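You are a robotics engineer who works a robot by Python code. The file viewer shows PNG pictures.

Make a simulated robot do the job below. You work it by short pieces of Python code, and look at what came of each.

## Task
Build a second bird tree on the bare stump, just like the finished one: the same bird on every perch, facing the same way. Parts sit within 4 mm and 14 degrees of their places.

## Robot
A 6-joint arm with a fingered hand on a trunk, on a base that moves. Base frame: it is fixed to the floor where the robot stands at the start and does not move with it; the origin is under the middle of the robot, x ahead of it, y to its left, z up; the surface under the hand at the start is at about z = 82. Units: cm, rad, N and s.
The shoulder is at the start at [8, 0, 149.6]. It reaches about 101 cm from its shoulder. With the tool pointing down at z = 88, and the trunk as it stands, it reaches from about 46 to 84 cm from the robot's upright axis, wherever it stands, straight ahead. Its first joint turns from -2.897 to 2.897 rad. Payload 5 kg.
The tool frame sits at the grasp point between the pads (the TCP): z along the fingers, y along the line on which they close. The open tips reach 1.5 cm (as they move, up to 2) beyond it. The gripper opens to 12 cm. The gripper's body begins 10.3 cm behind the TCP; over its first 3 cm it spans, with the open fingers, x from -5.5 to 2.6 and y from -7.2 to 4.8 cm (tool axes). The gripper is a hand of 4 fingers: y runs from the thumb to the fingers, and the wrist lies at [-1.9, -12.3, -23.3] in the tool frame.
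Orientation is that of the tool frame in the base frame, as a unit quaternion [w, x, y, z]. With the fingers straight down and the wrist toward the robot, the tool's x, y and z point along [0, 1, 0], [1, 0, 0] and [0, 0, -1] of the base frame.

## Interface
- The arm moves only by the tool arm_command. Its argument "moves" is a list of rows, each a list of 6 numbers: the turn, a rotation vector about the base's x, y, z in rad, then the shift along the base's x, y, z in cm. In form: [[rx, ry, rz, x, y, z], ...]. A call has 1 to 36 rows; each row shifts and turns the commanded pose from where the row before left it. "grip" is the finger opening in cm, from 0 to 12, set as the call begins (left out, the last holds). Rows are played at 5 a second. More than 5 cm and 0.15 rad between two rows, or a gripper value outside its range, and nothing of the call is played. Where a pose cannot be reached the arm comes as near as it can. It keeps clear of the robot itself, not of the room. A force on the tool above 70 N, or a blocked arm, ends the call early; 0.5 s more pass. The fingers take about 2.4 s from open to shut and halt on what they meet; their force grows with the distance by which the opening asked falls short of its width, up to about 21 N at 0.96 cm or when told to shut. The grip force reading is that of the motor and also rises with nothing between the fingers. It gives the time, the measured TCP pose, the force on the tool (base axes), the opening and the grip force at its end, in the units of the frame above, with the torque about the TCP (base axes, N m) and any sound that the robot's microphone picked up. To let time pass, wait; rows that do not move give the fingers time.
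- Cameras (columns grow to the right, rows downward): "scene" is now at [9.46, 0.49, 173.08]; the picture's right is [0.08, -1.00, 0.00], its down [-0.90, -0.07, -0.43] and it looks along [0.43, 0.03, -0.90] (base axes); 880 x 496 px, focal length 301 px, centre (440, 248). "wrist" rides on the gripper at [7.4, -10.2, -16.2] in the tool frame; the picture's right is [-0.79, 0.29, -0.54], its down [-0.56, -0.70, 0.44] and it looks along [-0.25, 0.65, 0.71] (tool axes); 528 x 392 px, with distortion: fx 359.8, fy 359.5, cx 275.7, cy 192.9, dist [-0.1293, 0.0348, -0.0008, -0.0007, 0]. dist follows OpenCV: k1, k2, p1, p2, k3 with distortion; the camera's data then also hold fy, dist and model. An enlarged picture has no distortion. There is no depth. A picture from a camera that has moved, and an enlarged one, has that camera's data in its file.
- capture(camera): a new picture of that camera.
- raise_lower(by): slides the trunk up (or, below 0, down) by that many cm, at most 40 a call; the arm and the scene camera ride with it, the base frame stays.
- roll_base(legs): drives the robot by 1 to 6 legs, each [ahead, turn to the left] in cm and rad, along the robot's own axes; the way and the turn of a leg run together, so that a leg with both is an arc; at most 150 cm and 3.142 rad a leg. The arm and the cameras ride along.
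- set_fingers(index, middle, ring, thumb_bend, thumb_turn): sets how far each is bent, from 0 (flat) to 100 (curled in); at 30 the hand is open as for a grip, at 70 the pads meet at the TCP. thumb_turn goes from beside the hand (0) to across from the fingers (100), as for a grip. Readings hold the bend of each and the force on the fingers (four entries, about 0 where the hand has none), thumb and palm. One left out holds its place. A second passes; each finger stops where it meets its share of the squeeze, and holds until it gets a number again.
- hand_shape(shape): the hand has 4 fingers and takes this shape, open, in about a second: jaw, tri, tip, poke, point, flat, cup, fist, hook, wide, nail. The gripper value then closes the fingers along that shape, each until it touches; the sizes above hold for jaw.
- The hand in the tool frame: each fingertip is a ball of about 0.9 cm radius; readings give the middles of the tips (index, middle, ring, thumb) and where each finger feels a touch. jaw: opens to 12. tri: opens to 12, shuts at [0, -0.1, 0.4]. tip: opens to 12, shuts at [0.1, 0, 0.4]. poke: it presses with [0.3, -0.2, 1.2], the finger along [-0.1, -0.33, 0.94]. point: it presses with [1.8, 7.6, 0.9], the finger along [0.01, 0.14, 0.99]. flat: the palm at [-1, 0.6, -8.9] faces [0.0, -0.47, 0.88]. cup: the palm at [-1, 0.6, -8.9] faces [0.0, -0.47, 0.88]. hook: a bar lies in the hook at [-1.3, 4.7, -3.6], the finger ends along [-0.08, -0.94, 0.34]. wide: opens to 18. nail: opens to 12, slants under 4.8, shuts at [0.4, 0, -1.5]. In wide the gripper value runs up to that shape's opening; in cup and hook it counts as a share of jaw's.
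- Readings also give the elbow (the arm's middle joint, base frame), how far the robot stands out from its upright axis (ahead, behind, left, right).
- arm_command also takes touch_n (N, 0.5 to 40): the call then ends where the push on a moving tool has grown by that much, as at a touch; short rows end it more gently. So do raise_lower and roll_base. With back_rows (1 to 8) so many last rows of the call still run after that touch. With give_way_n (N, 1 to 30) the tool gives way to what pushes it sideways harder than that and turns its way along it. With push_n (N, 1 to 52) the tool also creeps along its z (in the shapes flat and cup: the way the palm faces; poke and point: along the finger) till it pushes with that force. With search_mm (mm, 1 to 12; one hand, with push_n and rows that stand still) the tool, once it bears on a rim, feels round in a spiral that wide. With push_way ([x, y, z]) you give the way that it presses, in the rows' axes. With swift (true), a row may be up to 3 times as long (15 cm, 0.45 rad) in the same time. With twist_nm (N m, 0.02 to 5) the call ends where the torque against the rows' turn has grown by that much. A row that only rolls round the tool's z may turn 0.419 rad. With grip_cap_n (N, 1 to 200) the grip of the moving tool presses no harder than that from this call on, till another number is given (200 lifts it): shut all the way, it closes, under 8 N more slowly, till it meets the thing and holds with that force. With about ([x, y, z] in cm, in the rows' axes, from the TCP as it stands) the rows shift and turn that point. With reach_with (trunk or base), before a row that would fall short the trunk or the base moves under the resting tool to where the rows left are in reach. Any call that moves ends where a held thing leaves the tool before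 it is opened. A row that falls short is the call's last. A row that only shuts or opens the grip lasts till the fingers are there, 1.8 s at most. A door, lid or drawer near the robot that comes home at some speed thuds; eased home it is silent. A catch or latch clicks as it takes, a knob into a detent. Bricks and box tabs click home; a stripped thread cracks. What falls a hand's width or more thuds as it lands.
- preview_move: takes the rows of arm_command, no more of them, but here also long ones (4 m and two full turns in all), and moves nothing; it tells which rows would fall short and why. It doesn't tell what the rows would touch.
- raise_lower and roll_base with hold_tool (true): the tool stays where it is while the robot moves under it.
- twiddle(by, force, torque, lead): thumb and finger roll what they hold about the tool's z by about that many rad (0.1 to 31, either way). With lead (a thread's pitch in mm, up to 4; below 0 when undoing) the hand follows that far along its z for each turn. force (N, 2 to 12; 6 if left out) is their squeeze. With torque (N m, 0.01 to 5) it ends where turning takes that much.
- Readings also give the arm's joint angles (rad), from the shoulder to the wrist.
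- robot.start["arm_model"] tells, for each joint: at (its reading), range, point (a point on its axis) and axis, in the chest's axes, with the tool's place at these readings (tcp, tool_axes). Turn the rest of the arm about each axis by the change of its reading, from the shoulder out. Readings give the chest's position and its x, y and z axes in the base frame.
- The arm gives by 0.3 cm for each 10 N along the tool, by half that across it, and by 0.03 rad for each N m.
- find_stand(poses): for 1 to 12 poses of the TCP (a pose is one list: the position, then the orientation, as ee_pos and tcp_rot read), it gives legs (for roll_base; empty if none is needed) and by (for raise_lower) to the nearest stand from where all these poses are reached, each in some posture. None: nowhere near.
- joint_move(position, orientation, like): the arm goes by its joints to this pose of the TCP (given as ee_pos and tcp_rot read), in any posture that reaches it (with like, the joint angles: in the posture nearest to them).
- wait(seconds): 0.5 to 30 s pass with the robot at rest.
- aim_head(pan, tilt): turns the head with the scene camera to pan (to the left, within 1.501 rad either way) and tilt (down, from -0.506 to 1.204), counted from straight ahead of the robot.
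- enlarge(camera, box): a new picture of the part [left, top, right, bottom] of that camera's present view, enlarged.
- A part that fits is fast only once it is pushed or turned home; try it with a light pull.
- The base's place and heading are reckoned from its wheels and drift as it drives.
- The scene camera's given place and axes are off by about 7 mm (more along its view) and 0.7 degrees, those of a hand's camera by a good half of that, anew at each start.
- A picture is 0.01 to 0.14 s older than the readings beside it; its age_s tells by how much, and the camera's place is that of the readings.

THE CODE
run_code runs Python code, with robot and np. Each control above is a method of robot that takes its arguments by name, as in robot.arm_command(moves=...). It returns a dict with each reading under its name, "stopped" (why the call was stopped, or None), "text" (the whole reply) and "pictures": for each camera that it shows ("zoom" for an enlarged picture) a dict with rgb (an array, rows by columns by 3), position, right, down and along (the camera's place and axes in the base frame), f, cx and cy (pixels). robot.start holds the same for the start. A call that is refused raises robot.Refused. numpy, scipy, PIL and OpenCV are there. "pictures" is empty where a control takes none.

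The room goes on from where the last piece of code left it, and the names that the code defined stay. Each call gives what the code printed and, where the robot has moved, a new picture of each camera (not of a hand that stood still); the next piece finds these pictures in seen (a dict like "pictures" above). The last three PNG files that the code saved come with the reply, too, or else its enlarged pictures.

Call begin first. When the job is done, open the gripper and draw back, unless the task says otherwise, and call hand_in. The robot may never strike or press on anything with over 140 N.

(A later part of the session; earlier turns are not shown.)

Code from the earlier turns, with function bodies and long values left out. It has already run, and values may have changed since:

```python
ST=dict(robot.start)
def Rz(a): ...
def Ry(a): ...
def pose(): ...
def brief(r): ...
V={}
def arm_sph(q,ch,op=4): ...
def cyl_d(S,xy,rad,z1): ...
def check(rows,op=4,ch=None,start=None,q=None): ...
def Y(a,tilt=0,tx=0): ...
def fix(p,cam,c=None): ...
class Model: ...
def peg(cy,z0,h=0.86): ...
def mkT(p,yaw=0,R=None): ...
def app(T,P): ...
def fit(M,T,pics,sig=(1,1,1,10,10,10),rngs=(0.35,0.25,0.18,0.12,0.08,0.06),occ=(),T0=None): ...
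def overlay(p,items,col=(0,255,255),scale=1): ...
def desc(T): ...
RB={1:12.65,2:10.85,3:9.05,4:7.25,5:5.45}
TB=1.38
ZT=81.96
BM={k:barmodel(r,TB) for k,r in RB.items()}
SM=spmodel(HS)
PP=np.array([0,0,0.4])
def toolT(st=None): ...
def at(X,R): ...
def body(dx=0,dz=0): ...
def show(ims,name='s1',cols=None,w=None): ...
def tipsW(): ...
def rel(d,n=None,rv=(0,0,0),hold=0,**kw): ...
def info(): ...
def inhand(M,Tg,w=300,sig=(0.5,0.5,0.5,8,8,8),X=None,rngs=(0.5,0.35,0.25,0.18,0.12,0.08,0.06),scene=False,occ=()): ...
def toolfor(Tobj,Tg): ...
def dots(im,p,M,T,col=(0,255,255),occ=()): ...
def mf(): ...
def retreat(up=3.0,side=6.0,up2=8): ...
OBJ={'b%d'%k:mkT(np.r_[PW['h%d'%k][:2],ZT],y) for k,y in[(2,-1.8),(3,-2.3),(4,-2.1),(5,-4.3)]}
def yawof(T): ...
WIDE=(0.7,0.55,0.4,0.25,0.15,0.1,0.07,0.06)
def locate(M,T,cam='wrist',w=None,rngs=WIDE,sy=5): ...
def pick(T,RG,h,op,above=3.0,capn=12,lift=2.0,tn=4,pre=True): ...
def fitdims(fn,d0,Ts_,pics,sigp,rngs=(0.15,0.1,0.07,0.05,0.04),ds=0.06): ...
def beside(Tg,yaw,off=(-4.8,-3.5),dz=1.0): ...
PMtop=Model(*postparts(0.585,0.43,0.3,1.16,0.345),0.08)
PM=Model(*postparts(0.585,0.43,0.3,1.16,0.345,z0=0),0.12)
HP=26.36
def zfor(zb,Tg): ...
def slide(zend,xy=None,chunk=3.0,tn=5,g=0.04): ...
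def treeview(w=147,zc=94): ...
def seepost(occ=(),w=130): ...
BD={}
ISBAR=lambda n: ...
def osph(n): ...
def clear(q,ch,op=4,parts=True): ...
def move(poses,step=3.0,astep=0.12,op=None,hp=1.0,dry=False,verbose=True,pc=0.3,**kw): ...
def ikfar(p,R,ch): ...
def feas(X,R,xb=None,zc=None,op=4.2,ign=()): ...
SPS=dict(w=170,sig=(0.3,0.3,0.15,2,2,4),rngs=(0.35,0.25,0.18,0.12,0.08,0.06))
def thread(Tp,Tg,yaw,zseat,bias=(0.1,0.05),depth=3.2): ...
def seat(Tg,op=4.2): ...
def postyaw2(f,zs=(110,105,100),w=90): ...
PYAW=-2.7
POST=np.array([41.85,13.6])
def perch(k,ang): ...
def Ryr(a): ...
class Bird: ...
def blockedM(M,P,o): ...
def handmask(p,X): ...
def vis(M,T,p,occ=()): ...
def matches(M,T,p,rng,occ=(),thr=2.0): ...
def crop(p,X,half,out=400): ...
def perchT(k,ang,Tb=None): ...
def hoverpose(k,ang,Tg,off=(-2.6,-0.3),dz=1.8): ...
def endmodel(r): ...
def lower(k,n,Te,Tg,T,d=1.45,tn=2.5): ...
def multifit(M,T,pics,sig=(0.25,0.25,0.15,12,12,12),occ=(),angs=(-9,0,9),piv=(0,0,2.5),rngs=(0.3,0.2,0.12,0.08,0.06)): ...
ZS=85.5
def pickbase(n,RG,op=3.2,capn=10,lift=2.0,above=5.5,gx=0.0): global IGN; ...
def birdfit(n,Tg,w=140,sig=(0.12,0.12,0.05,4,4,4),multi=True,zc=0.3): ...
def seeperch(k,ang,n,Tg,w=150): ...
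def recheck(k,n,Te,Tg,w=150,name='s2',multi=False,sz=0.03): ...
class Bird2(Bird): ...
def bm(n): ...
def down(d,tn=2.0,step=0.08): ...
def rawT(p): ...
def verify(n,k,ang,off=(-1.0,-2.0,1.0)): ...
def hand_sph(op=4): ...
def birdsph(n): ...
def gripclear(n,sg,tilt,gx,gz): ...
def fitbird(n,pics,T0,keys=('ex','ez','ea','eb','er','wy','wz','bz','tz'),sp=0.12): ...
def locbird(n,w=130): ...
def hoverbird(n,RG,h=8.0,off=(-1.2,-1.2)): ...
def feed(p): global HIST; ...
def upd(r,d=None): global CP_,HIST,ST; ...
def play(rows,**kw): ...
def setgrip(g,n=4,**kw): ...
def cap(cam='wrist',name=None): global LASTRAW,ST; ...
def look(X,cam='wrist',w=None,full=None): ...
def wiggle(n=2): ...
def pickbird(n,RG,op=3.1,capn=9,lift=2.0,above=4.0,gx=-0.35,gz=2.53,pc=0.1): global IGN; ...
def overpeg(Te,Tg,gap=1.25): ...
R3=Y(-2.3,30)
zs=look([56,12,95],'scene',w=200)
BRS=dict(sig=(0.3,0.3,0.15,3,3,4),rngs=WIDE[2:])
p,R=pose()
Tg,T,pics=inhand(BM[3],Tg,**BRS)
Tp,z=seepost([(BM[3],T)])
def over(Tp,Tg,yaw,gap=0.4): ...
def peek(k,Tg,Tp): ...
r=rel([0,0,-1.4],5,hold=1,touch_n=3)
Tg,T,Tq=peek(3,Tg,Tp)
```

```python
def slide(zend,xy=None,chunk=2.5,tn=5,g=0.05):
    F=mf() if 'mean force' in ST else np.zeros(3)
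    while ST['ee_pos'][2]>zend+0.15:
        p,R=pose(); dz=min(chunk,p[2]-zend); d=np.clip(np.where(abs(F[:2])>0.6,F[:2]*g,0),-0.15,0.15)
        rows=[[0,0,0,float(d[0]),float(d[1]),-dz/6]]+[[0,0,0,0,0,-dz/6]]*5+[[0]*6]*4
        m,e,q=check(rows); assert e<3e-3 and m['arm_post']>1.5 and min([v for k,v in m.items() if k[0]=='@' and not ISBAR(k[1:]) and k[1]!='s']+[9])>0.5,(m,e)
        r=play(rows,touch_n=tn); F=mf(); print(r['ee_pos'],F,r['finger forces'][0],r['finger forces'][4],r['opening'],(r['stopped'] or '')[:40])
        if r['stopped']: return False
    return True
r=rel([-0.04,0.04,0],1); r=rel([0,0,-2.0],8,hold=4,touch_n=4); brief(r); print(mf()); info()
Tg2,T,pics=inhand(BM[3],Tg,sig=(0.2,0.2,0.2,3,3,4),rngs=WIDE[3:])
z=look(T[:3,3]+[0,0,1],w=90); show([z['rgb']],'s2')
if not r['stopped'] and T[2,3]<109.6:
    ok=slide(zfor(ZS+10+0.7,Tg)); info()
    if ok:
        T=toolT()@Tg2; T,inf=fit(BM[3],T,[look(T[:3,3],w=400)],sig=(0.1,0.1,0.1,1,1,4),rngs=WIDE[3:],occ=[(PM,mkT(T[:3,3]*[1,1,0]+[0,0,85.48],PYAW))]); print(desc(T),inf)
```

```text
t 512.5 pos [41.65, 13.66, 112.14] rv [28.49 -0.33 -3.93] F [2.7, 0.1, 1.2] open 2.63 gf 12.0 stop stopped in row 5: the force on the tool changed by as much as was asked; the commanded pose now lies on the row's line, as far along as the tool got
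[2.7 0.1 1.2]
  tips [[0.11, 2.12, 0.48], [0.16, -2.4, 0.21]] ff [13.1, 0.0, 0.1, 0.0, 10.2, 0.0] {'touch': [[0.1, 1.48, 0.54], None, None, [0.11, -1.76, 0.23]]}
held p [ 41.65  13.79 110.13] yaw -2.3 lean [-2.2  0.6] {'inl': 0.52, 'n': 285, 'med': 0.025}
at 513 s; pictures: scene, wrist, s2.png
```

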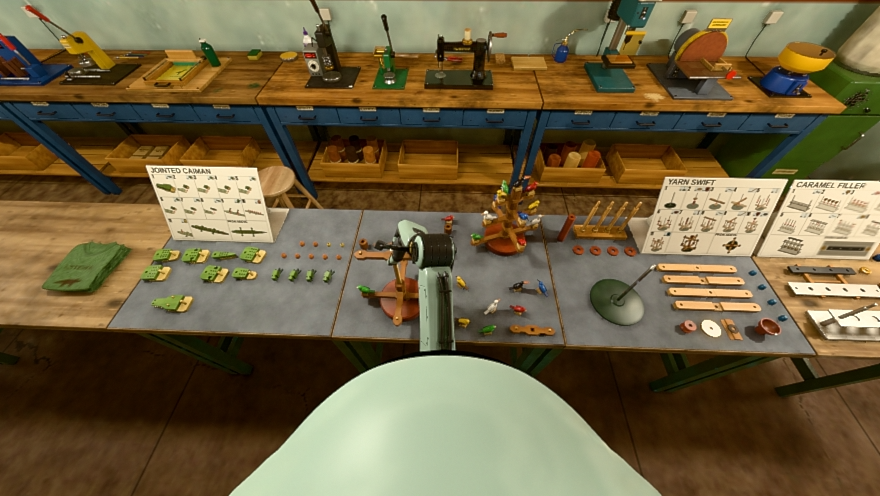

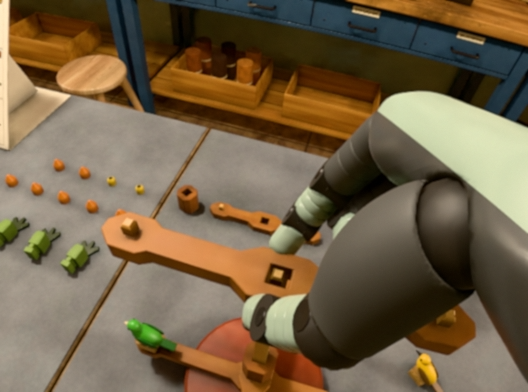

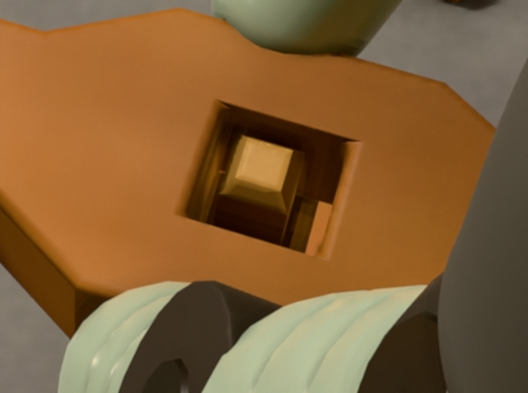

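```python
r=rel([0.17,0.04,0],1,hold=4); print(mf()); info()
ok=slide(zfor(ZS+10+0.7,Tg)); info()
if ok:
    T=toolT()@Tg2; z=look(T[:3,3],w=400); T,inf=fit(BM[3],T,[z],sig=(0.1,0.1,0.1,1,1,4),rngs=WIDE[3:],occ=[(PM,mkT(T[:3,3]*[1,1,0]+[0,0,85.48],PYAW))]); print(desc(T),inf)
    show([overlay(z,[(BM[3],T)])],'s1')
```

```text
[ 1.49 -0.64  0.62]
  tips [[0.11, 2.12, 0.48], [0.04, -2.47, 0.39]] ff [6.4, 0.1, 0.0, 0.0, 5.0, 0.0] {'touch': [[0.12, 1.46, 0.53], None, None, [-0.01, -1.69, 0.26]]}
[41.57, 13.73, 111.92] [ 0.8  0.9 -1.1] 8.8 7.7 2.86 stopped in row 3: the force on the tool 
  tips [[0.11, 2.12, 0.48], [0.05, -2.55, 0.36]] ff [8.8, 0.0, 0.0, 0.0, 7.7, 0.0] {'touch': [[0.09, 1.48, 0.47], None, None, [0.09, -1.65, 0.32]]}
at 515 s; pictures: scene, wrist
```

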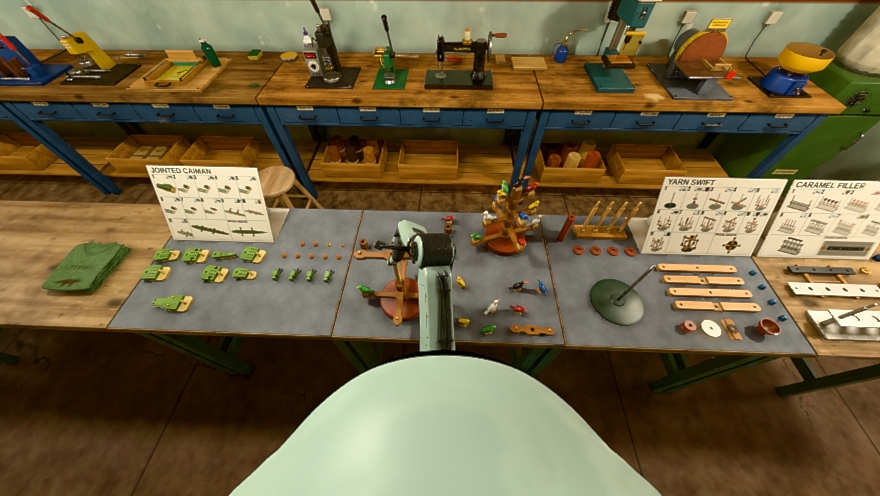

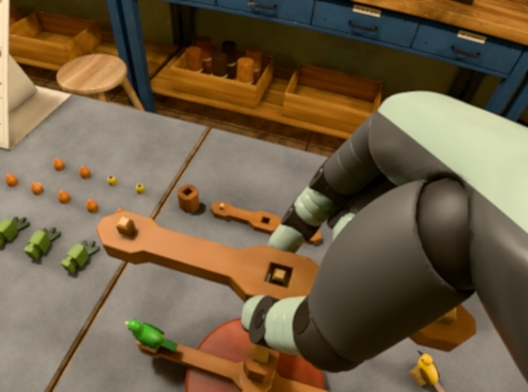

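```python
Tg2,T,pics=inhand(BM[3],Tg,sig=(0.2,0.2,0.3,4,4,4),rngs=WIDE[2:])
z=look(T[:3,3]+[0,0,1],w=90); zs=look(T[:3,3],'scene',w=90)
Tq=mkT([41.5,13.8,85.48],PYAW)
show([z['rgb'],dots(overlay(z,[(BM[3],T)]),z,PMtop,Tq,(255,0,255))],'s2'); show([zs['rgb']],'s1')
```

```text
held p [ 41.61  13.88 110.25] yaw -1.3 lean [-0.7 -0.6] {'inl': 0.48, 'n': 272, 'med': 0.028}
at 515 s; pictures: s2.png, s1.png
```

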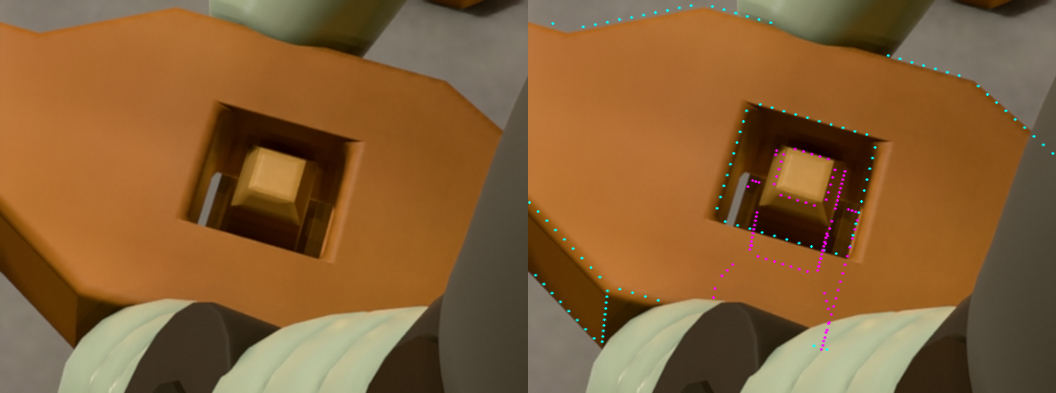

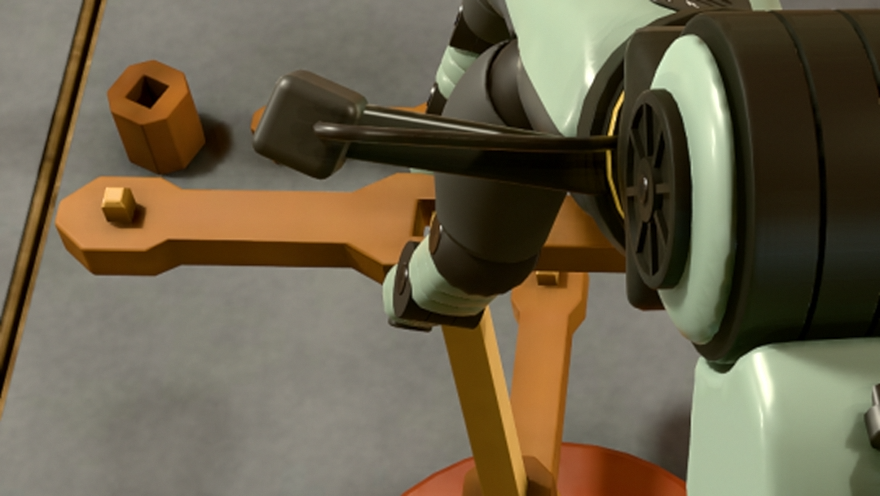

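```python
rel([0,-0.07,0.2],1,rv=(0,0,np.radians(-1.0)),hold=4); print(mf()); info()
r=down(1.2,tn=3,step=0.12); info()
Tg2,T,pics=inhand(BM[3],Tg2,sig=(0.2,0.2,0.3,4,4,4),rngs=WIDE[2:])
z=look(T[:3,3]+[0,0,1],w=90); show([z['rgb']],'s2')
```

```text
[ 1.08 -0.18 -0.38]
  tips [[0.11, 2.12, 0.48], [0.0, -2.49, 0.36]] ff [5.6, 0.0, 0.0, 0.1, 4.8, 0.0] {'touch': [[0.13, 1.62, 0.47], None, None, [0.03, -1.73, 0.3]]}
t 518.0 pos [41.58, 13.6, 111.74] rv [28.33 -0.49 -4.91] F [0.2, 0.1, 1.0] open 2.69 gf 7.4 stop stopped in row 7: the force on the tool changed by as much as was asked; the commanded pose now lies on the row's line, as far along as the tool got
  went 0.43 [0.2 0.1 1. ]
  tips [[0.11, 2.12, 0.48], [0.11, -2.51, 0.43]] ff [7.8, 0.0, 0.1, 0.0, 7.5, 0.1] {'touch': [[0.06, 1.39, 0.39], None, None, [0.08, -1.75, 0.42]]}
held p [ 41.59  13.81 110.14] yaw -3.2 lean [-2.  -1.2] {'inl': 0.54, 'n': 298, 'med': 0.029}
at 518 s; pictures: scene, wrist, s2.png
```

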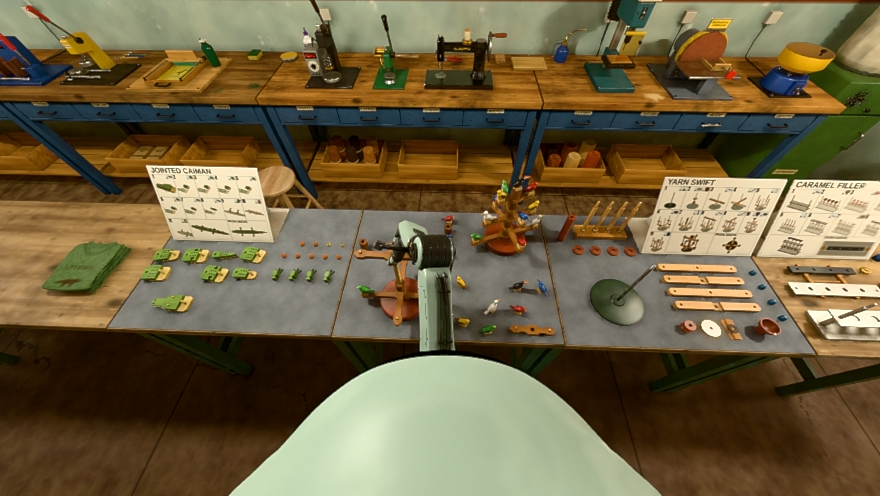

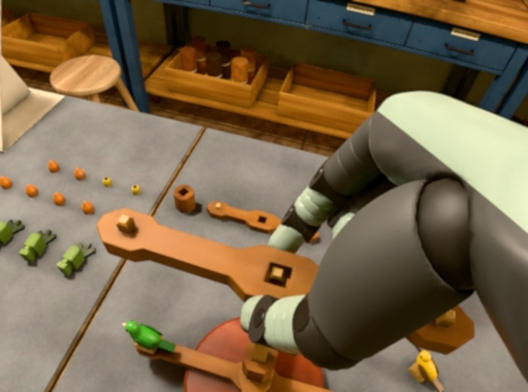

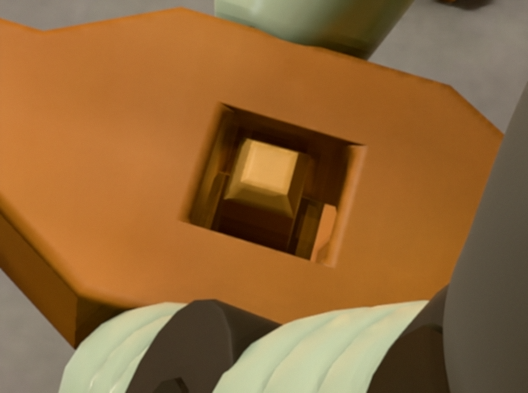

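```python
rel([0.16,0.035,0.2],1,hold=5); print(mf()); info()
r=down(1.4,tn=3.5,step=0.12); info()
Tg2,T,pics=inhand(BM[3],Tg2,sig=(0.2,0.2,0.3,4,4,4),rngs=WIDE[2:])
z=look(T[:3,3]+[0,0,1],w=90); show([z['rgb']],'s2')
```

```text
[ 0.17 -0.05 -0.28]
  tips [[0.11, 2.12, 0.48], [-0.01, -2.55, 0.25]] ff [5.5, 0.1, 0.0, 0.0, 5.4, 0.0] {'touch': [[0.15, 1.43, 0.57], None, None, [0.13, -1.72, 0.27]]}
t 522.2 pos [41.79, 13.647, 110.617] rv [28.33 -0.49 -4.91] F [1.3, -0.4, 0.8] open 2.87 gf 4.8 stop None
  went 1.4 [ 0.99  1.01 -0.05]
  tips [[0.11, 2.12, 0.48], [-0.01, -2.37, 0.29]] ff [5.7, 0.0, 0.0, 0.1, 4.3, 0.0] {'touch': [[0.1, 1.45, 0.44], None, None, [0.11, -1.67, 0.33]]}
held p [ 41.85  13.94 109.01] yaw -1.8 lean [-3.2 -1.7] {'inl': 0.46, 'n': 254, 'med': 0.03}
at 522 s; pictures: scene, wrist, s2.png
```

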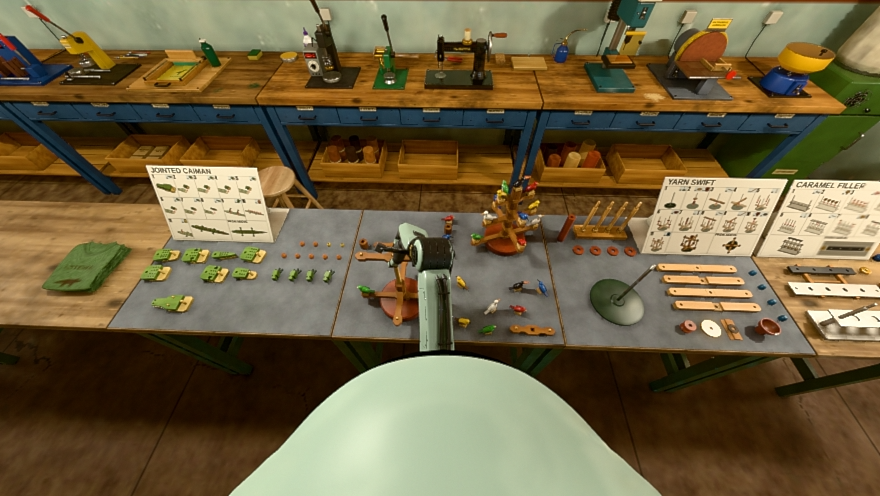

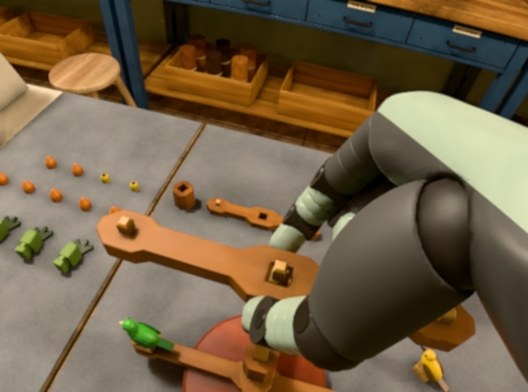

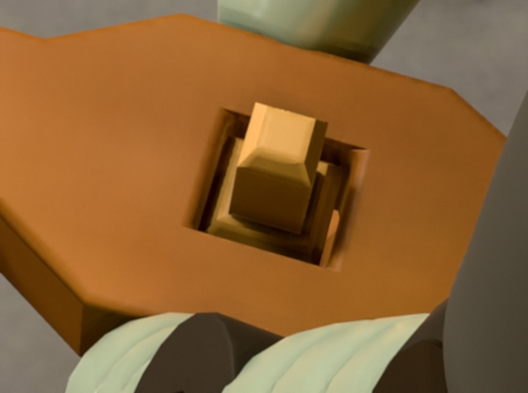

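```python
Tg=Tg2.copy()
ok=slide(zfor(ZS+10+0.6,Tg)); info()
def barnow(k,Tg):
    T=toolT()@Tg; z=look(T[:3,3],w=420); T,inf=fit(BM[k],T,[z],sig=(0.15,0.15,0.15,1.5,1.5,4),rngs=WIDE[3:],occ=[(PM,mkT(T[:3,3]*[1,1,0]+[0,0,85.48],PYAW))]); print(desc(T),inf)
    show([overlay(z,[(BM[k],T)])],'s1'); return T
T=barnow(3,Tg)
```

```text
[41.855, 13.73, 108.102] [-0.13 -0.04 -0.3 ] 5.0 5.0 2.87 
[41.86, 13.695, 105.598] [ 0.98  0.23 -0.19] 5.2 4.7 2.88 
[41.884, 13.676, 103.05] [ 0.12 -0.29 -0.23] 4.8 4.8 2.6 
[41.848, 13.733, 100.504] [-0.48 -0.34 -0.73] 5.0 5.0 2.74 
[41.795, 13.749, 97.957] [-0.24 -0.11 -0.4 ] 4.9 5.0 2.67 
[41.838, 13.722, 97.762] [-0.19  0.19 -0.27] 4.8 5.2 2.64 
  tips [[0.04, 2.12, 0.47], [-0.04, -2.47, 0.37]] ff [4.8, 0.1, 0.0, 0.1, 5.2, 0.1] {'touch': [[0.09, 1.44, 0.54], None, None, [0.14, -1.85, 0.47]]}
p [41.85 13.94 96.1 ] yaw -2.2 lean [-2.4 -2.2] {'inl': 0.53, 'n': 156, 'med': 0.02}
at 536 s; pictures: scene, wrist, s1.png
```

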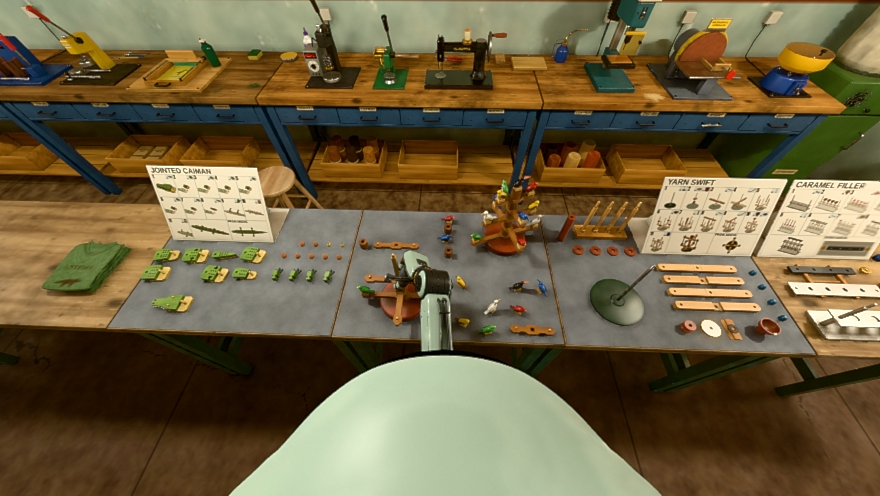

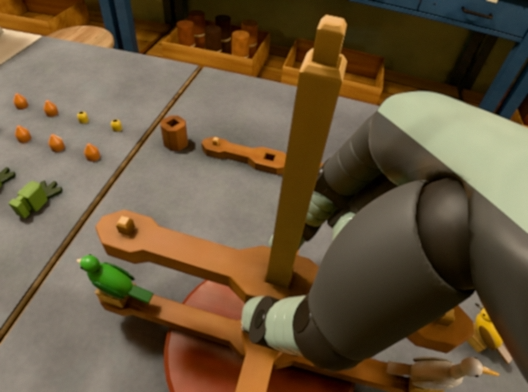

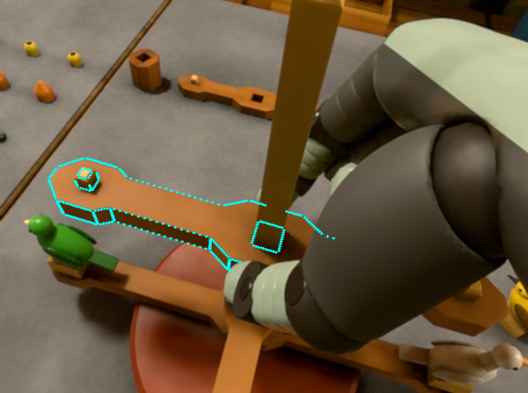

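```python
r=rel([0,0,-1.2],8,rv=(0,0,np.radians(-0.4)),hold=2,touch_n=2.5); brief(r); print((toolT()@Tg)[:3,3])
setgrip(4.2,6); OBJ['b3']=mkT(np.r_[POST,ZS+10],PYAW); IGN={'b3'}
retreat(3,6,6); IGN=set()
def treefit(ks,zc=96,w=147,name='s2'):
    zs=treeview(w,zc); its=[]; Tpo=mkT(np.r_[POST,85.48],PYAW)
    for k in ks:
        occ=[(PM,Tpo)]+[(BM[j],OBJ['b%d'%j]) for j in ks if j>k]+[(SM,mkT(np.r_[POST,ZS+5*j-3.6],PYAW)) for j in ks[:-1]]+[(bm(n),OBJ[n]) for n in BD if OBJ[n][2,3]>84]
        T,inf=fit(BM[k],OBJ['b%d'%k],[zs],sig=(0.4,0.4,0.02,0.01,0.01,5),occ=occ,rngs=WIDE[1:]); print('bar',k,desc(T),inf); its.append((BM[k],T))
    show([overlay(zs,its)],name); return [t for m,t in its]
TT_=treefit([1,2,3])
for yw in(-50.7,-5.7,-95.7):
    print(yw,[feas([62,-2.6,84.35],Y(yw,tl),None,zc,4,['sD']) for tl,zc in[(30,142),(22,142)]])
```

```text
t 537.9 pos [41.95, 13.72, 96.93] rv [28.43 -0.57 -5.32] F [-0.7, 0.9, 1.3] open 2.55 gf 6.8 stop stopped in row 8: the force on the tool changed by as much as was asked; the commanded pose now lies on the row's line, as far along as the tool got
[42.01 13.98 95.3 ]
t 543.0 pos [41.15, 5.76, 107.39] rv [28.41 -0.57 -5.4 ] F [-0.3, -0.6, -0.6] open 3.99 gf 0.0 stop None
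bar 1 p [41.9  13.67 85.51] yaw -2.8 lean [-0. -0.] {'inl': 0.6, 'n': 284, 'med': 0.028}
bar 2 p [41.86 13.65 90.5 ] yaw -91.2 lean [-0.  0.] {'inl': 0.71, 'n': 352, 'med': 0.02}
bar 3 p [41.88 13.66 95.51] yaw -2.7 lean [-0. -0.] {'inl': 0.57, 'n': 353, 'med': 0.027}
-50.7 ['mg 1.14 j2 0.37 tree 1.3 @b3 2.7 @bB 2.9', 'mg 1.02 j2 0.43 tree 1.4 @bB 2.7']
-5.7 ['mg 0.90 j2 0.57 tree -2.9 @bB 0.5', 'mg 0.99 j2 0.55 tree -1.6 @bB 0.6']
-95.7 ['mg 0.71 j2 0.59 arm_post -2.5 @b3 1.9', 'mg 0.64 j2 0.69 arm_post -1.7']
at 543 s; pictures: scene, wrist, s2.png
```

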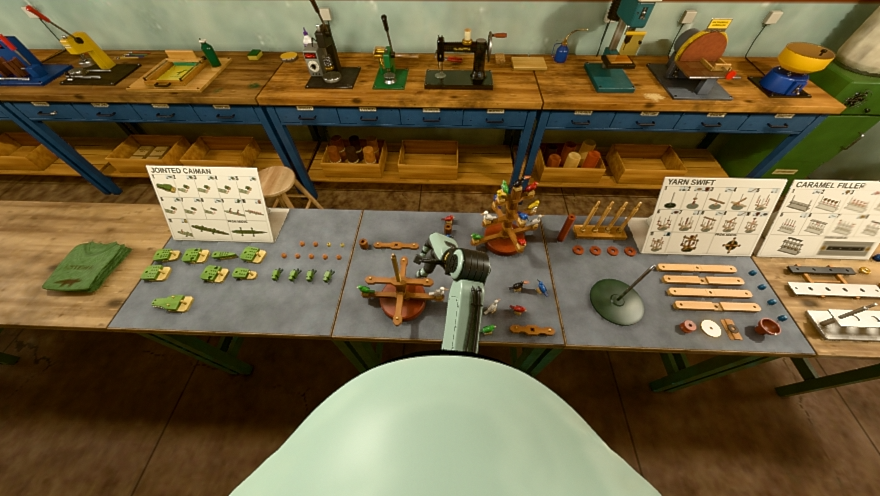

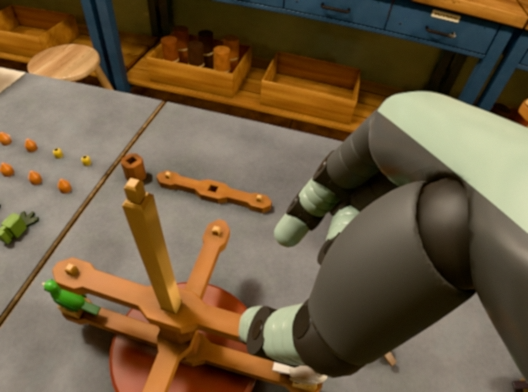

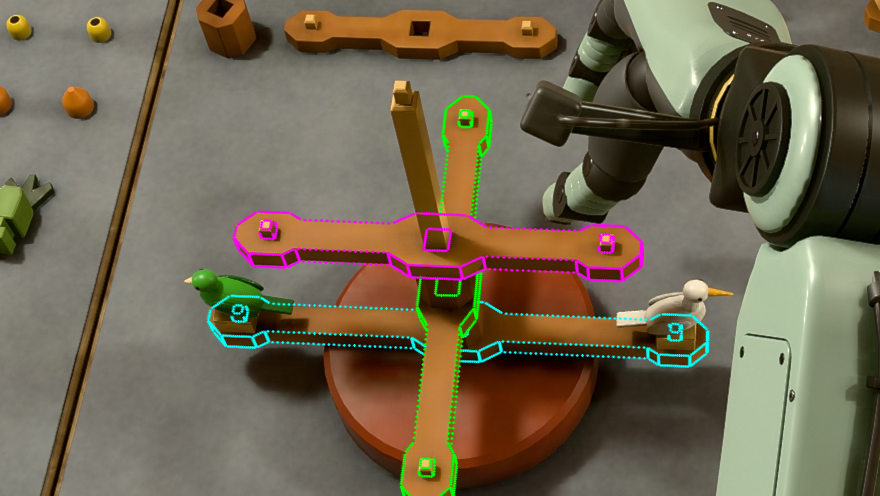

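```python
POST=np.array([41.87,13.65]); OBJ['b2']=mkT(np.r_[POST,ZS+5],-91.2)
pics=[fix(V[n],'scene') for n in('B_tree','C_tree','D_tree')]
TREE=np.array([69.2,-25.3]); MT={k:mkT(np.r_[TREE,ZS+5*(k-1)],18.3+90*((k+1)%2)) for k in RB}
for k in RB:
    occ=[(BM[j],MT[j]) for j in RB if j!=k]+[(SM,mkT(np.r_[TREE,ZS+5*j-3.6],18.3)) for j in RB]
    T,inf=fit(BM[k],MT[k],pics,sig=(0.5,0.5,0.3,1,1,3),occ=occ,rngs=WIDE[1:]); MT[k]=T; print(k,desc(T),inf)
TREE=np.mean([T[:2,3] for T in MT.values()],0)
MB={}
for k,s,c in[(1,1,'g'),(1,-1,'w'),(2,-1,'b'),(2,1,'r'),(3,1,'w'),(3,-1,'y'),(4,-1,'g'),(4,1,'b'),(5,1,'y'),(5,-1,'r')]:
    d=MT[k][:3,1]*s; MB[c+str(k)]=mkT(MT[k][:3,3]+d*RB[k]+[0,0,TB],np.degrees(np.arctan2(d[1],d[0])))
MB['k6']=mkT(np.r_[TREE,ZS+25.2],18.3-90)
S=[]
for k,T in MT.items():
    S+=[np.r_[app(T,np.array([0,y,0.7])),1.45] for y in np.arange(-RB[k]-0.5,RB[k]+0.6,1)]
for n,T in MB.items(): b=birdsph(n); S+=list(np.c_[app(T,b[:,:3]),b[:,3]])+[np.r_[app(T,np.array([0,0,0.7])),1.4]]
S+=[np.r_[TREE,z,1.8] for z in np.arange(86,111,1.5)]; MTS=np.array(S)
def clear(q,ch,op=4,parts=True):
    A,H=arm_sph(q,ch,op); S=np.vstack([A,H])
    d=dict(arm_post=cyl_d(A,POST,0.9,111.9),hand_post=cyl_d(H,POST,0.7,111.9),
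      tree=min(cyl_d(S,TREE,8.2,ZS),(np.linalg.norm(S[:,None,:3]-MTS[None,:,:3],axis=2)-S[:,None,3]-MTS[None,:,3]).min()),
      arm_tab=min([s[2]-s[3]-84 for s in A if s[0]+s[3]>26]+[99]),
      other=min(cyl_d(S,np.array([42,-63]),3,112),cyl_d(S,np.array([76,-53]),3,100)))
    if parts:
        d['@stump']=cyl_d(S,POST,8,ZS)
        for n in OBJ:
            if n in IGN: continue
            O=osph(n); x=(np.linalg.norm(S[:,None,:3]-O[None,:,:3],axis=2)-S[:,None,3]-O[None,:,3]).min()
            if x<3: d['@'+n]=x
    return d
show([overlay(pics[2],[(BM[k],MT[k]) for k in RB]+[(bm(n[0]+'X'),T) for n,T in MB.items()])],'s1')
print(feas([62,-2.6,84.35],Y(-50.7,30),None,142,4,['sD']))
```

```text
1 p [ 69.22 -25.24  85.49] yaw 17.7 lean [0.5 0.2] {'inl': 0.41, 'n': 728, 'med': 0.039}
2 p [ 69.27 -25.29  90.47] yaw 107.9 lean [ 0.  -0.3] {'inl': 0.49, 'n': 796, 'med': 0.03}
3 p [ 69.25 -25.25  95.51] yaw 17.9 lean [0.4 0.1] {'inl': 0.5, 'n': 808, 'med': 0.029}
4 p [ 69.27 -25.26 100.54] yaw 108.4 lean [-0.1 -0.3] {'inl': 0.54, 'n': 867, 'med': 0.027}
5 p [ 69.22 -25.3  105.57] yaw 17.1 lean [0.9 0.7] {'inl': 0.52, 'n': 837, 'med': 0.026}
mg 1.14 j2 0.37 tree 2.3 @b3 2.7 @bB 2.9
at 543 s; pictures: s1.png
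```

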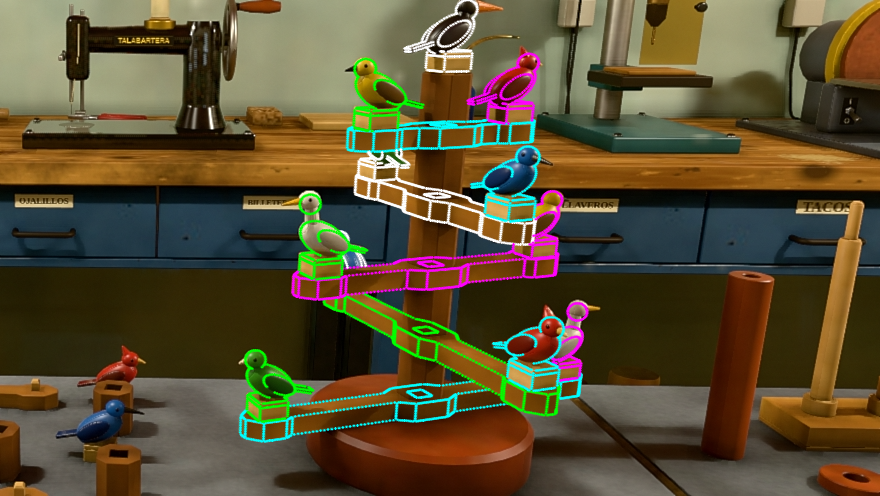

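```python
RD=Y(-50.7,30)
move([([50,-4,110],Y(-25,30)),([58,-3,107],RD)],step=3); body(dz=-13); setgrip(4.2)
move(at(OBJ['sD'][:3,3]+Rz(-50.7)@[-1.0,-0.5,6.8],RD),step=2); wiggle(1)
T,z=locate(SM,OBJ['sD'],w=180); OBJ['sD']=T
show([overlay(z,[(SM,T)])],'s1')
```

```text
t 545.3 pos [58.1, -2.99, 106.89] rv [ 27.68 -13.29 -49.52] F [-0.2, -0.2, 0.3] open 3.98 gf 0.1 stop None
t 547.4 pos [58.01, -3.0, 94.03] rv [ 27.67 -13.28 -49.41] F [-0.6, 0.2, -0.1] open 3.98 gf 0.1 stop None
  base [-16.73, 0.17, -0.002] [-16.76, -0.19, 142.99]
t 549.3 pos [60.835, -2.282, 89.084] rv [ 28.35 -13.12 -49.33] F [1.0, -0.4, 0.8] open 3.98 gf 0.0 stop None
wrist p [61.71 -2.45 81.96] yaw -4.1 lean [0. 0.] {'inl': 0.79, 'n': 137, 'med': 0.015}
at 550 s; pictures: scene, wrist, s1.png
```

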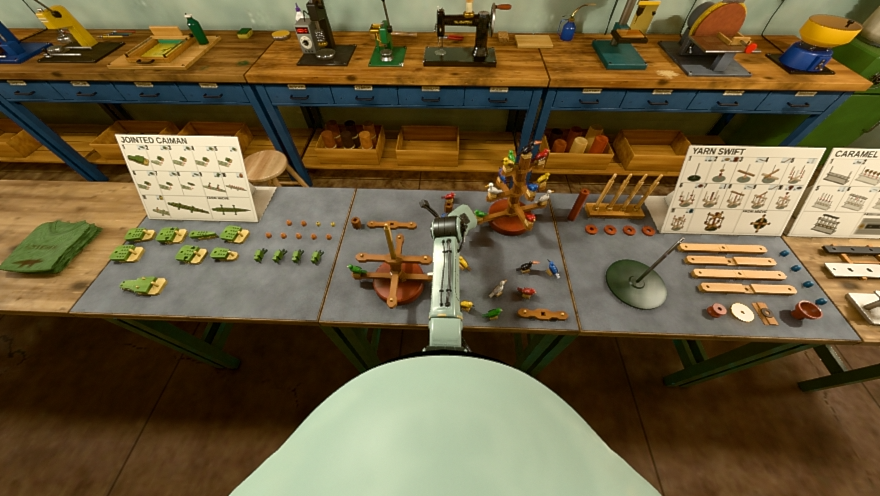

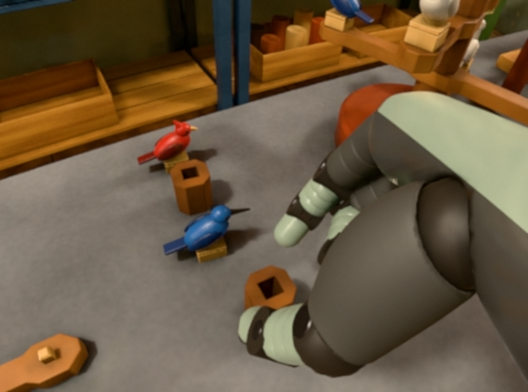

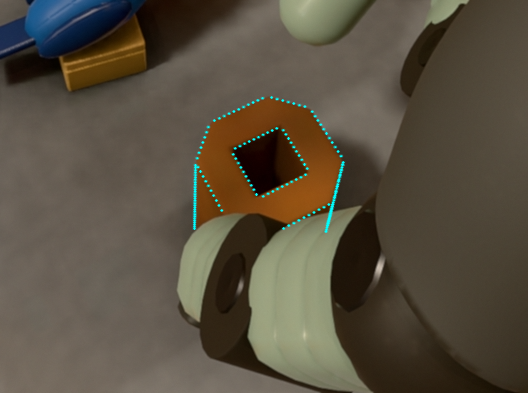

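```python
IGN={'sD'}
T=OBJ['sD'].copy(); T[:2,3]+=0.1*Rz(-49.5)[:2,0]
Tg=pick(T,Y(-49.5,30),2.4,4.1,above=2.5,lift=2.5,capn=8)
Tg,T,pics=inhand(SM,Tg,**SPS)
p,R=pose(); move((p+[-3,-1,16],R),step=2.5); body(dz=13)
beside(Tg,PYAW,off=(Rz(-45)@[-2.0,-4.5,0])[:2],dz=0.7); wiggle(1)
Tg,T,pics=inhand(SM,Tg,**SPS)
Tp,z=seepost([(SM,T)],w=110)
show([overlay(pics[0],[(SM,T)]),overlay(z,[(PMtop,Tp),(SM,T)])],'s1')
```

```text
t 554.1 pos [61.654, -2.659, 84.715] rv [ 28.24 -12.85 -48.61] F [0.1, 0.0, -0.3] open 3.92 gf 0.1 stop None
t 556.5 pos [61.659, -2.669, 84.722] rv [ 28.06 -12.68 -48.52] F [0.2, -0.3, 0.3] open 2.73 gf 7.8 stop None
  tips [[0.11, 2.01, 0.5], [0.09, -2.49, 0.34]] ff [8.2, 0.0, 0.0, 0.1, 8.2, 0.0] {'touch': [[0.07, 1.45, 0.48], None, None, [-0.03, -1.79, 0.42]]}
t 558.1 pos [61.645, -2.655, 87.244] rv [ 28.06 -12.68 -48.52] F [-0.2, 0.0, -0.6] open 2.73 gf 8.1 stop None
  tips [[0.11, 2.01, 0.5], [0.09, -2.49, 0.34]] ff [8.1, 0.0, 0.1, 0.1, 8.0, 0.0] {'touch': [[0.11, 1.38, 0.55], None, None, [0.04, -1.82, 0.46]]}
held p [61.79 -2.22 84.34] yaw -3.4 lean [-4.  -4.6] {'inl': 0.96, 'n': 159, 'med': 0.007}
t 560.0 pos [58.54, -3.43, 103.28] rv [ 28.06 -12.68 -48.52] F [0.4, -1.0, 0.2] open 2.73 gf 8.1 stop None
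t 562.1 pos [58.52, -3.59, 116.18] rv [ 28.32 -12.6  -48.61] F [-0.6, 0.1, 0.2] open 2.49 gf 8.0 stop None
  base [-16.73, 0.17, -0.002] [-16.65, 0.03, 155.65]
t 565.2 pos [37.39, 11.82, 115.62] rv [ 22.13 -11.36 -48.05] F [-0.3, -0.3, -0.1] open 2.62 gf 7.5 stop None
held p [ 37.12  12.05 112.53] yaw -5.5 lean [-1.7 -0.8] {'inl': 0.38, 'n': 58, 'med': 0.023}
post p [41.64 13.88 85.49] yaw -2.7 lean [0. 0.] {'inl': 0.82, 'n': 137, 'med': 0.009}
at 567 s; pictures: scene, wrist, s1.png
```

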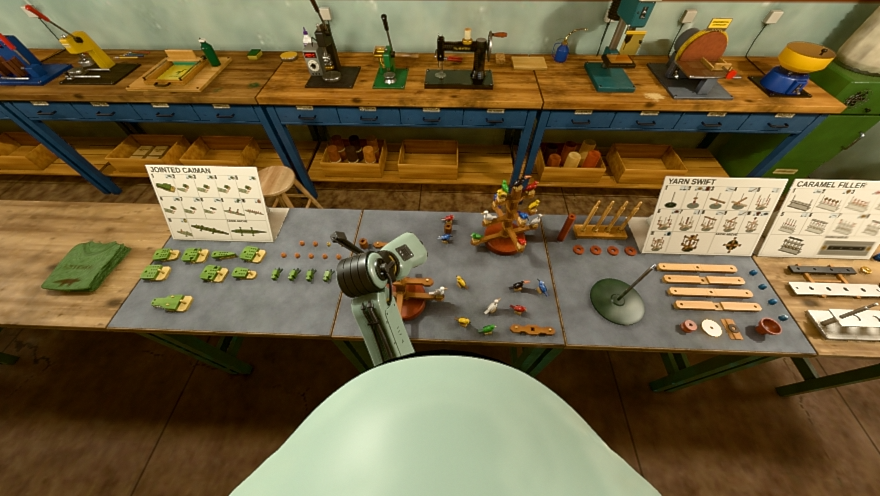

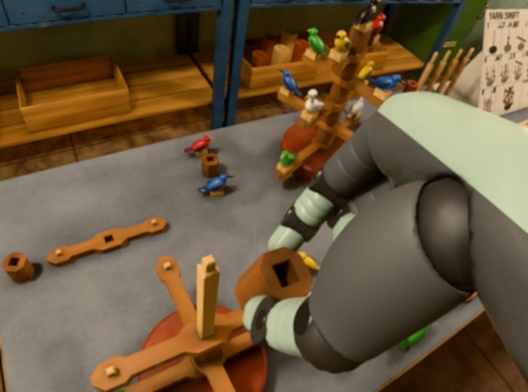

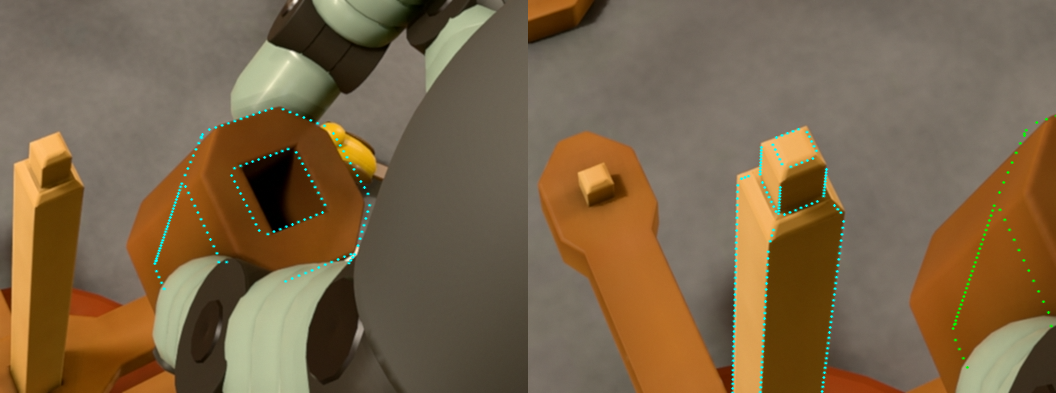

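```python
info()
def spfit(Tg,angs=(0,-12,-24,-36,12)):
    z=look(app(toolT(),PP),w=170); best=None; Tt=toolT()
    for a in angs:
        M=mkT(PP)@mkT([0,0,0],R=Ry(a))@mkT(-PP); T1=Tt@M@Tg
        T,inf=fit(SM,T1,[z],sig=(0.3,0.3,0.2,8,8,8),rngs=(0.4,0.3,0.2,0.12,0.08,0.06))
        if inf and (best is None or inf['n']>best[1]['n']): best=(T,inf)
    T,inf=best; Tg=np.linalg.inv(Tt)@T; print(desc(T),inf,'axis in tool',Tg[:3,2],np.degrees(np.arctan2(Tg[0,2],-Tg[2,2]))); show([overlay(z,[(SM,T)])],'s1'); return Tg,T
Tg,T=spfit(Tg)
```

```text
tips [[0.04, 2.12, 0.54], [-0.02, -2.5, 0.33]] ff [7.7, 0.1, 0.1, 0.1, 7.8, 0.0] {'touch': [[0.07, 1.53, 0.5], None, None, [-0.01, -1.73, 0.24]]}
p [ 37.83  12.37 112.18] yaw -2.0 lean [-11.  -11.5] {'inl': 0.76, 'n': 149, 'med': 0.008} axis in tool [ 0.14  0.03 -0.99] 8.130994919489934
at 567 s; pictures: s1.png
```

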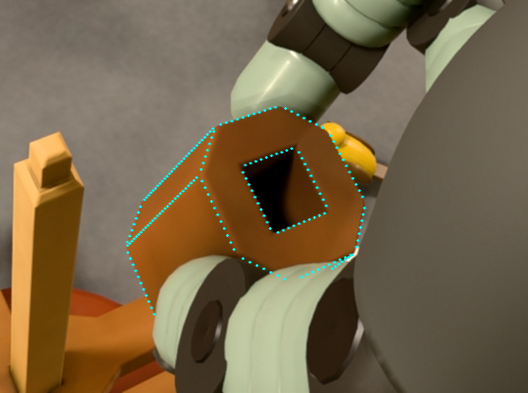

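```python
print(feas([57,-3,84.35],Y(-32,30),None,145,4.2,['sD']),'|',feas([57,-3,84.35],Y(13,8),None,145,4.2,['sD']))
Tn=mkT([57,-3,ZT],58); tp=toolfor(Tn,Tg); p,R=pose()
move([(p+[0,-3,2],R),([48,-4,116],Y(-15,12)),(tp[0]+[0,0,19],tp[1])],step=2.5); body(dz=-10)
Tg,T=spfit(Tg,angs=(0,-8,8)); tp=toolfor(Tn,Tg)
move((tp[0]+[0,0,1.5],tp[1]),step=2); Tg,T=spfit(Tg,angs=(0,-8,8)); tp=toolfor(Tn,Tg); move((tp[0]+[0,0,0.8],tp[1]),step=1)
r=down(1.3,tn=2.5,step=0.15); print((toolT()@Tg)[:3,3])
assert r['stopped']
OBJ['sD']=mkT(np.r_[(toolT()@Tg)[:2,3],ZT],-32); setgrip(4.5,6); p,R=pose()
move([(p+[0,0,4.2],R),at(OBJ['sD'][:3,3]+Rz(-32)@[-1.0,-0.5,6.8],Y(-32,30))],step=1.5,astep=0.08); wiggle(1)
T,z=locate(SM,OBJ['sD'],w=180); OBJ['sD']=T
show([overlay(z,[(SM,T)])],'s2')
```

```text
mg 1.20 j2 0.27 @yA 2.8 | mg 0.94 j2 0.47 @yA 2.1
t 570.2 pos [56.9, -2.97, 104.33] rv [ 8.29 -0.98 11.46] F [0.3, -0.9, -0.1] open 2.62 gf 7.9 stop None
t 571.9 pos [57.04, -2.91, 94.34] rv [ 8.04 -1.22 11.21] F [-0.2, 0.1, 0.2] open 2.61 gf 7.7 stop None
  base [-16.73, 0.17, -0.002] [-16.56, -0.04, 146.02]
p [56.82 -2.38 90.61] yaw 57.2 lean [  2.7 -12.7] {'inl': 0.88, 'n': 159, 'med': 0.008} axis in tool [-0.09  0.04 -1.  ] -5.06707549048591
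t 573.1 pos [57.06, -2.63, 87.2] rv [-4.96 -2.36 12.92] F [-0.7, 0.6, 0.5] open 2.6 gf 7.9 stop None
p [57.01 -2.82 83.44] yaw 58.9 lean [ 1.2 -4.2] {'inl': 0.88, 'n': 161, 'med': 0.01} axis in tool [-0.16  0.04 -0.99] -9.39537274651366
t 573.9 pos [56.962, -2.517, 86.571] rv [-8.94 -3.09 11.86] F [1.0, 0.5, -0.2] open 2.6 gf 7.7 stop None
t 576.2 pos [56.81, -2.35, 85.6] rv [-8.94 -3.09 11.86] F [0.3, -0.7, -0.7] open 2.61 gf 7.3 stop stopped in row 9: the force on the tool changed by as much as was asked; the commanded pose now lies on the row's line, as far along as the tool got
  went 0.97 [ 0.3 -0.7 -0.7]
[56.83 -2.78 81.73]
t 582.1 pos [55.694, -2.929, 89.031] rv [ 29.14  -8.22 -31.3 ] F [1.0, -0.4, 0.3] open 4.55 gf 0.2 stop None
wrist p [56.73 -2.15 81.96] yaw -31.5 lean [0. 0.] {'inl': 0.82, 'n': 173, 'med': 0.017}
at 583 s; pictures: scene, wrist, s1.png, s2.png
```

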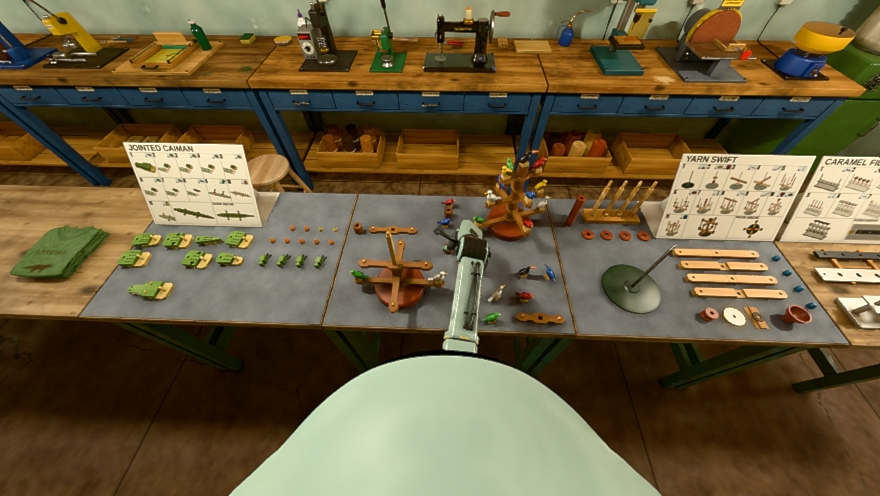

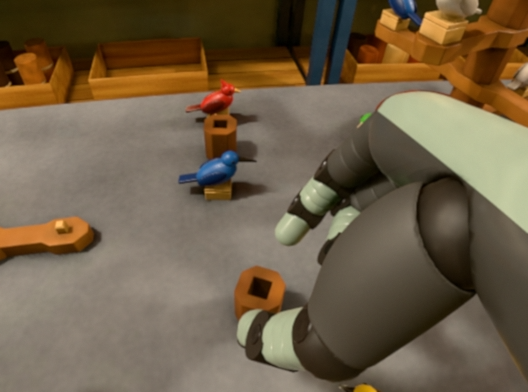

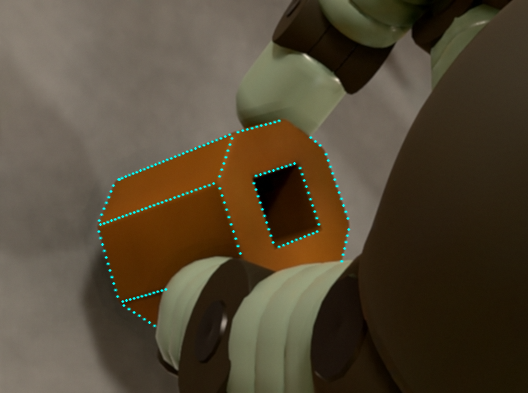

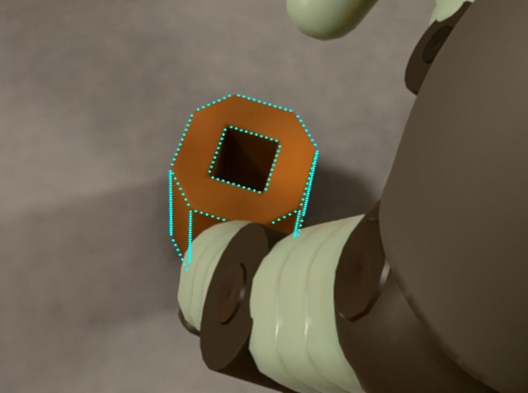

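```python
T=OBJ['sD'].copy(); T[:2,3]+=0.1*Rz(-31.5)[:2,0]
Tg=pick(T,Y(-31.5,30),2.4,4.0,above=2.5,lift=2.5,capn=8)
Tg,T=spfit(Tg,angs=(0,))
p,R=pose(); move((p+[-2,-1,19],R),step=2.5); body(dz=9.7)
beside(Tg,PYAW,off=(-2.0,-4.5),dz=0.7); wiggle(1)
Tg,T=spfit(Tg,angs=(0,-8))
Tp,z=seepost([(SM,T)],w=110)
show([overlay(z,[(PMtop,Tp),(SM,T)])],'s2')
```

```text
t 586.8 pos [56.723, -2.364, 84.761] rv [ 29.19  -8.46 -30.52] F [-0.2, 0.0, 0.6] open 3.94 gf 0.1 stop None
t 589.0 pos [56.721, -2.35, 84.807] rv [ 29.19  -8.46 -30.52] F [-0.6, 0.4, 2.4] open 2.62 gf 8.6 stop None
  tips [[0.09, 2.09, 0.47], [-0.01, -2.48, 0.33]] ff [6.8, 0.0, 0.1, 0.0, 6.8, 0.0] {'touch': [[0.06, 1.24, 0.53], None, None, [-0.05, -1.69, 0.24]]}
t 590.5 pos [56.708, -2.374, 87.243] rv [ 29.19  -8.46 -30.52] F [0.3, 0.5, -0.5] open 2.62 gf 8.2 stop None
  tips [[0.09, 2.09, 0.47], [-0.01, -2.48, 0.33]] ff [6.7, 0.0, 0.1, 0.0, 6.6, 0.0] {'touch': [[0.06, 1.28, 0.47], None, None, [0.05, -1.7, 0.29]]}
p [56.48 -2.26 84.24] yaw -31.8 lean [0.7 0.6] {'inl': 0.92, 'n': 162, 'med': 0.007} axis in tool [ 0.52  0.01 -0.86] 31.008341939361955
t 592.6 pos [54.68, -3.39, 106.39] rv [ 29.13  -8.55 -30.62] F [0.3, 0.3, 0.0] open 2.62 gf 8.0 stop None
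t 594.3 pos [54.72, -3.25, 116.01] rv [ 29.13  -8.55 -30.62] F [0.2, -0.1, 0.1] open 2.62 gf 8.3 stop None
  base [-16.73, 0.17, -0.002] [-16.74, -0.18, 155.79]
t 596.8 pos [40.15, 8.95, 115.59] rv [31.   -0.98 -2.21] F [-0.1, 0.2, -0.4] open 2.62 gf 7.6 stop None
p [ 39.84   9.15 112.58] yaw -2.1 lean [-0.3  0.5] {'inl': 0.96, 'n': 162, 'med': 0.008} axis in tool [ 0.52  0.01 -0.85] 31.606071700475674
post p [41.51 13.67 85.49] yaw -2.7 lean [-0.  0.] {'inl': 0.93, 'n': 151, 'med': 0.01}
at 598 s; pictures: scene, wrist, s1.png, s2.png
```

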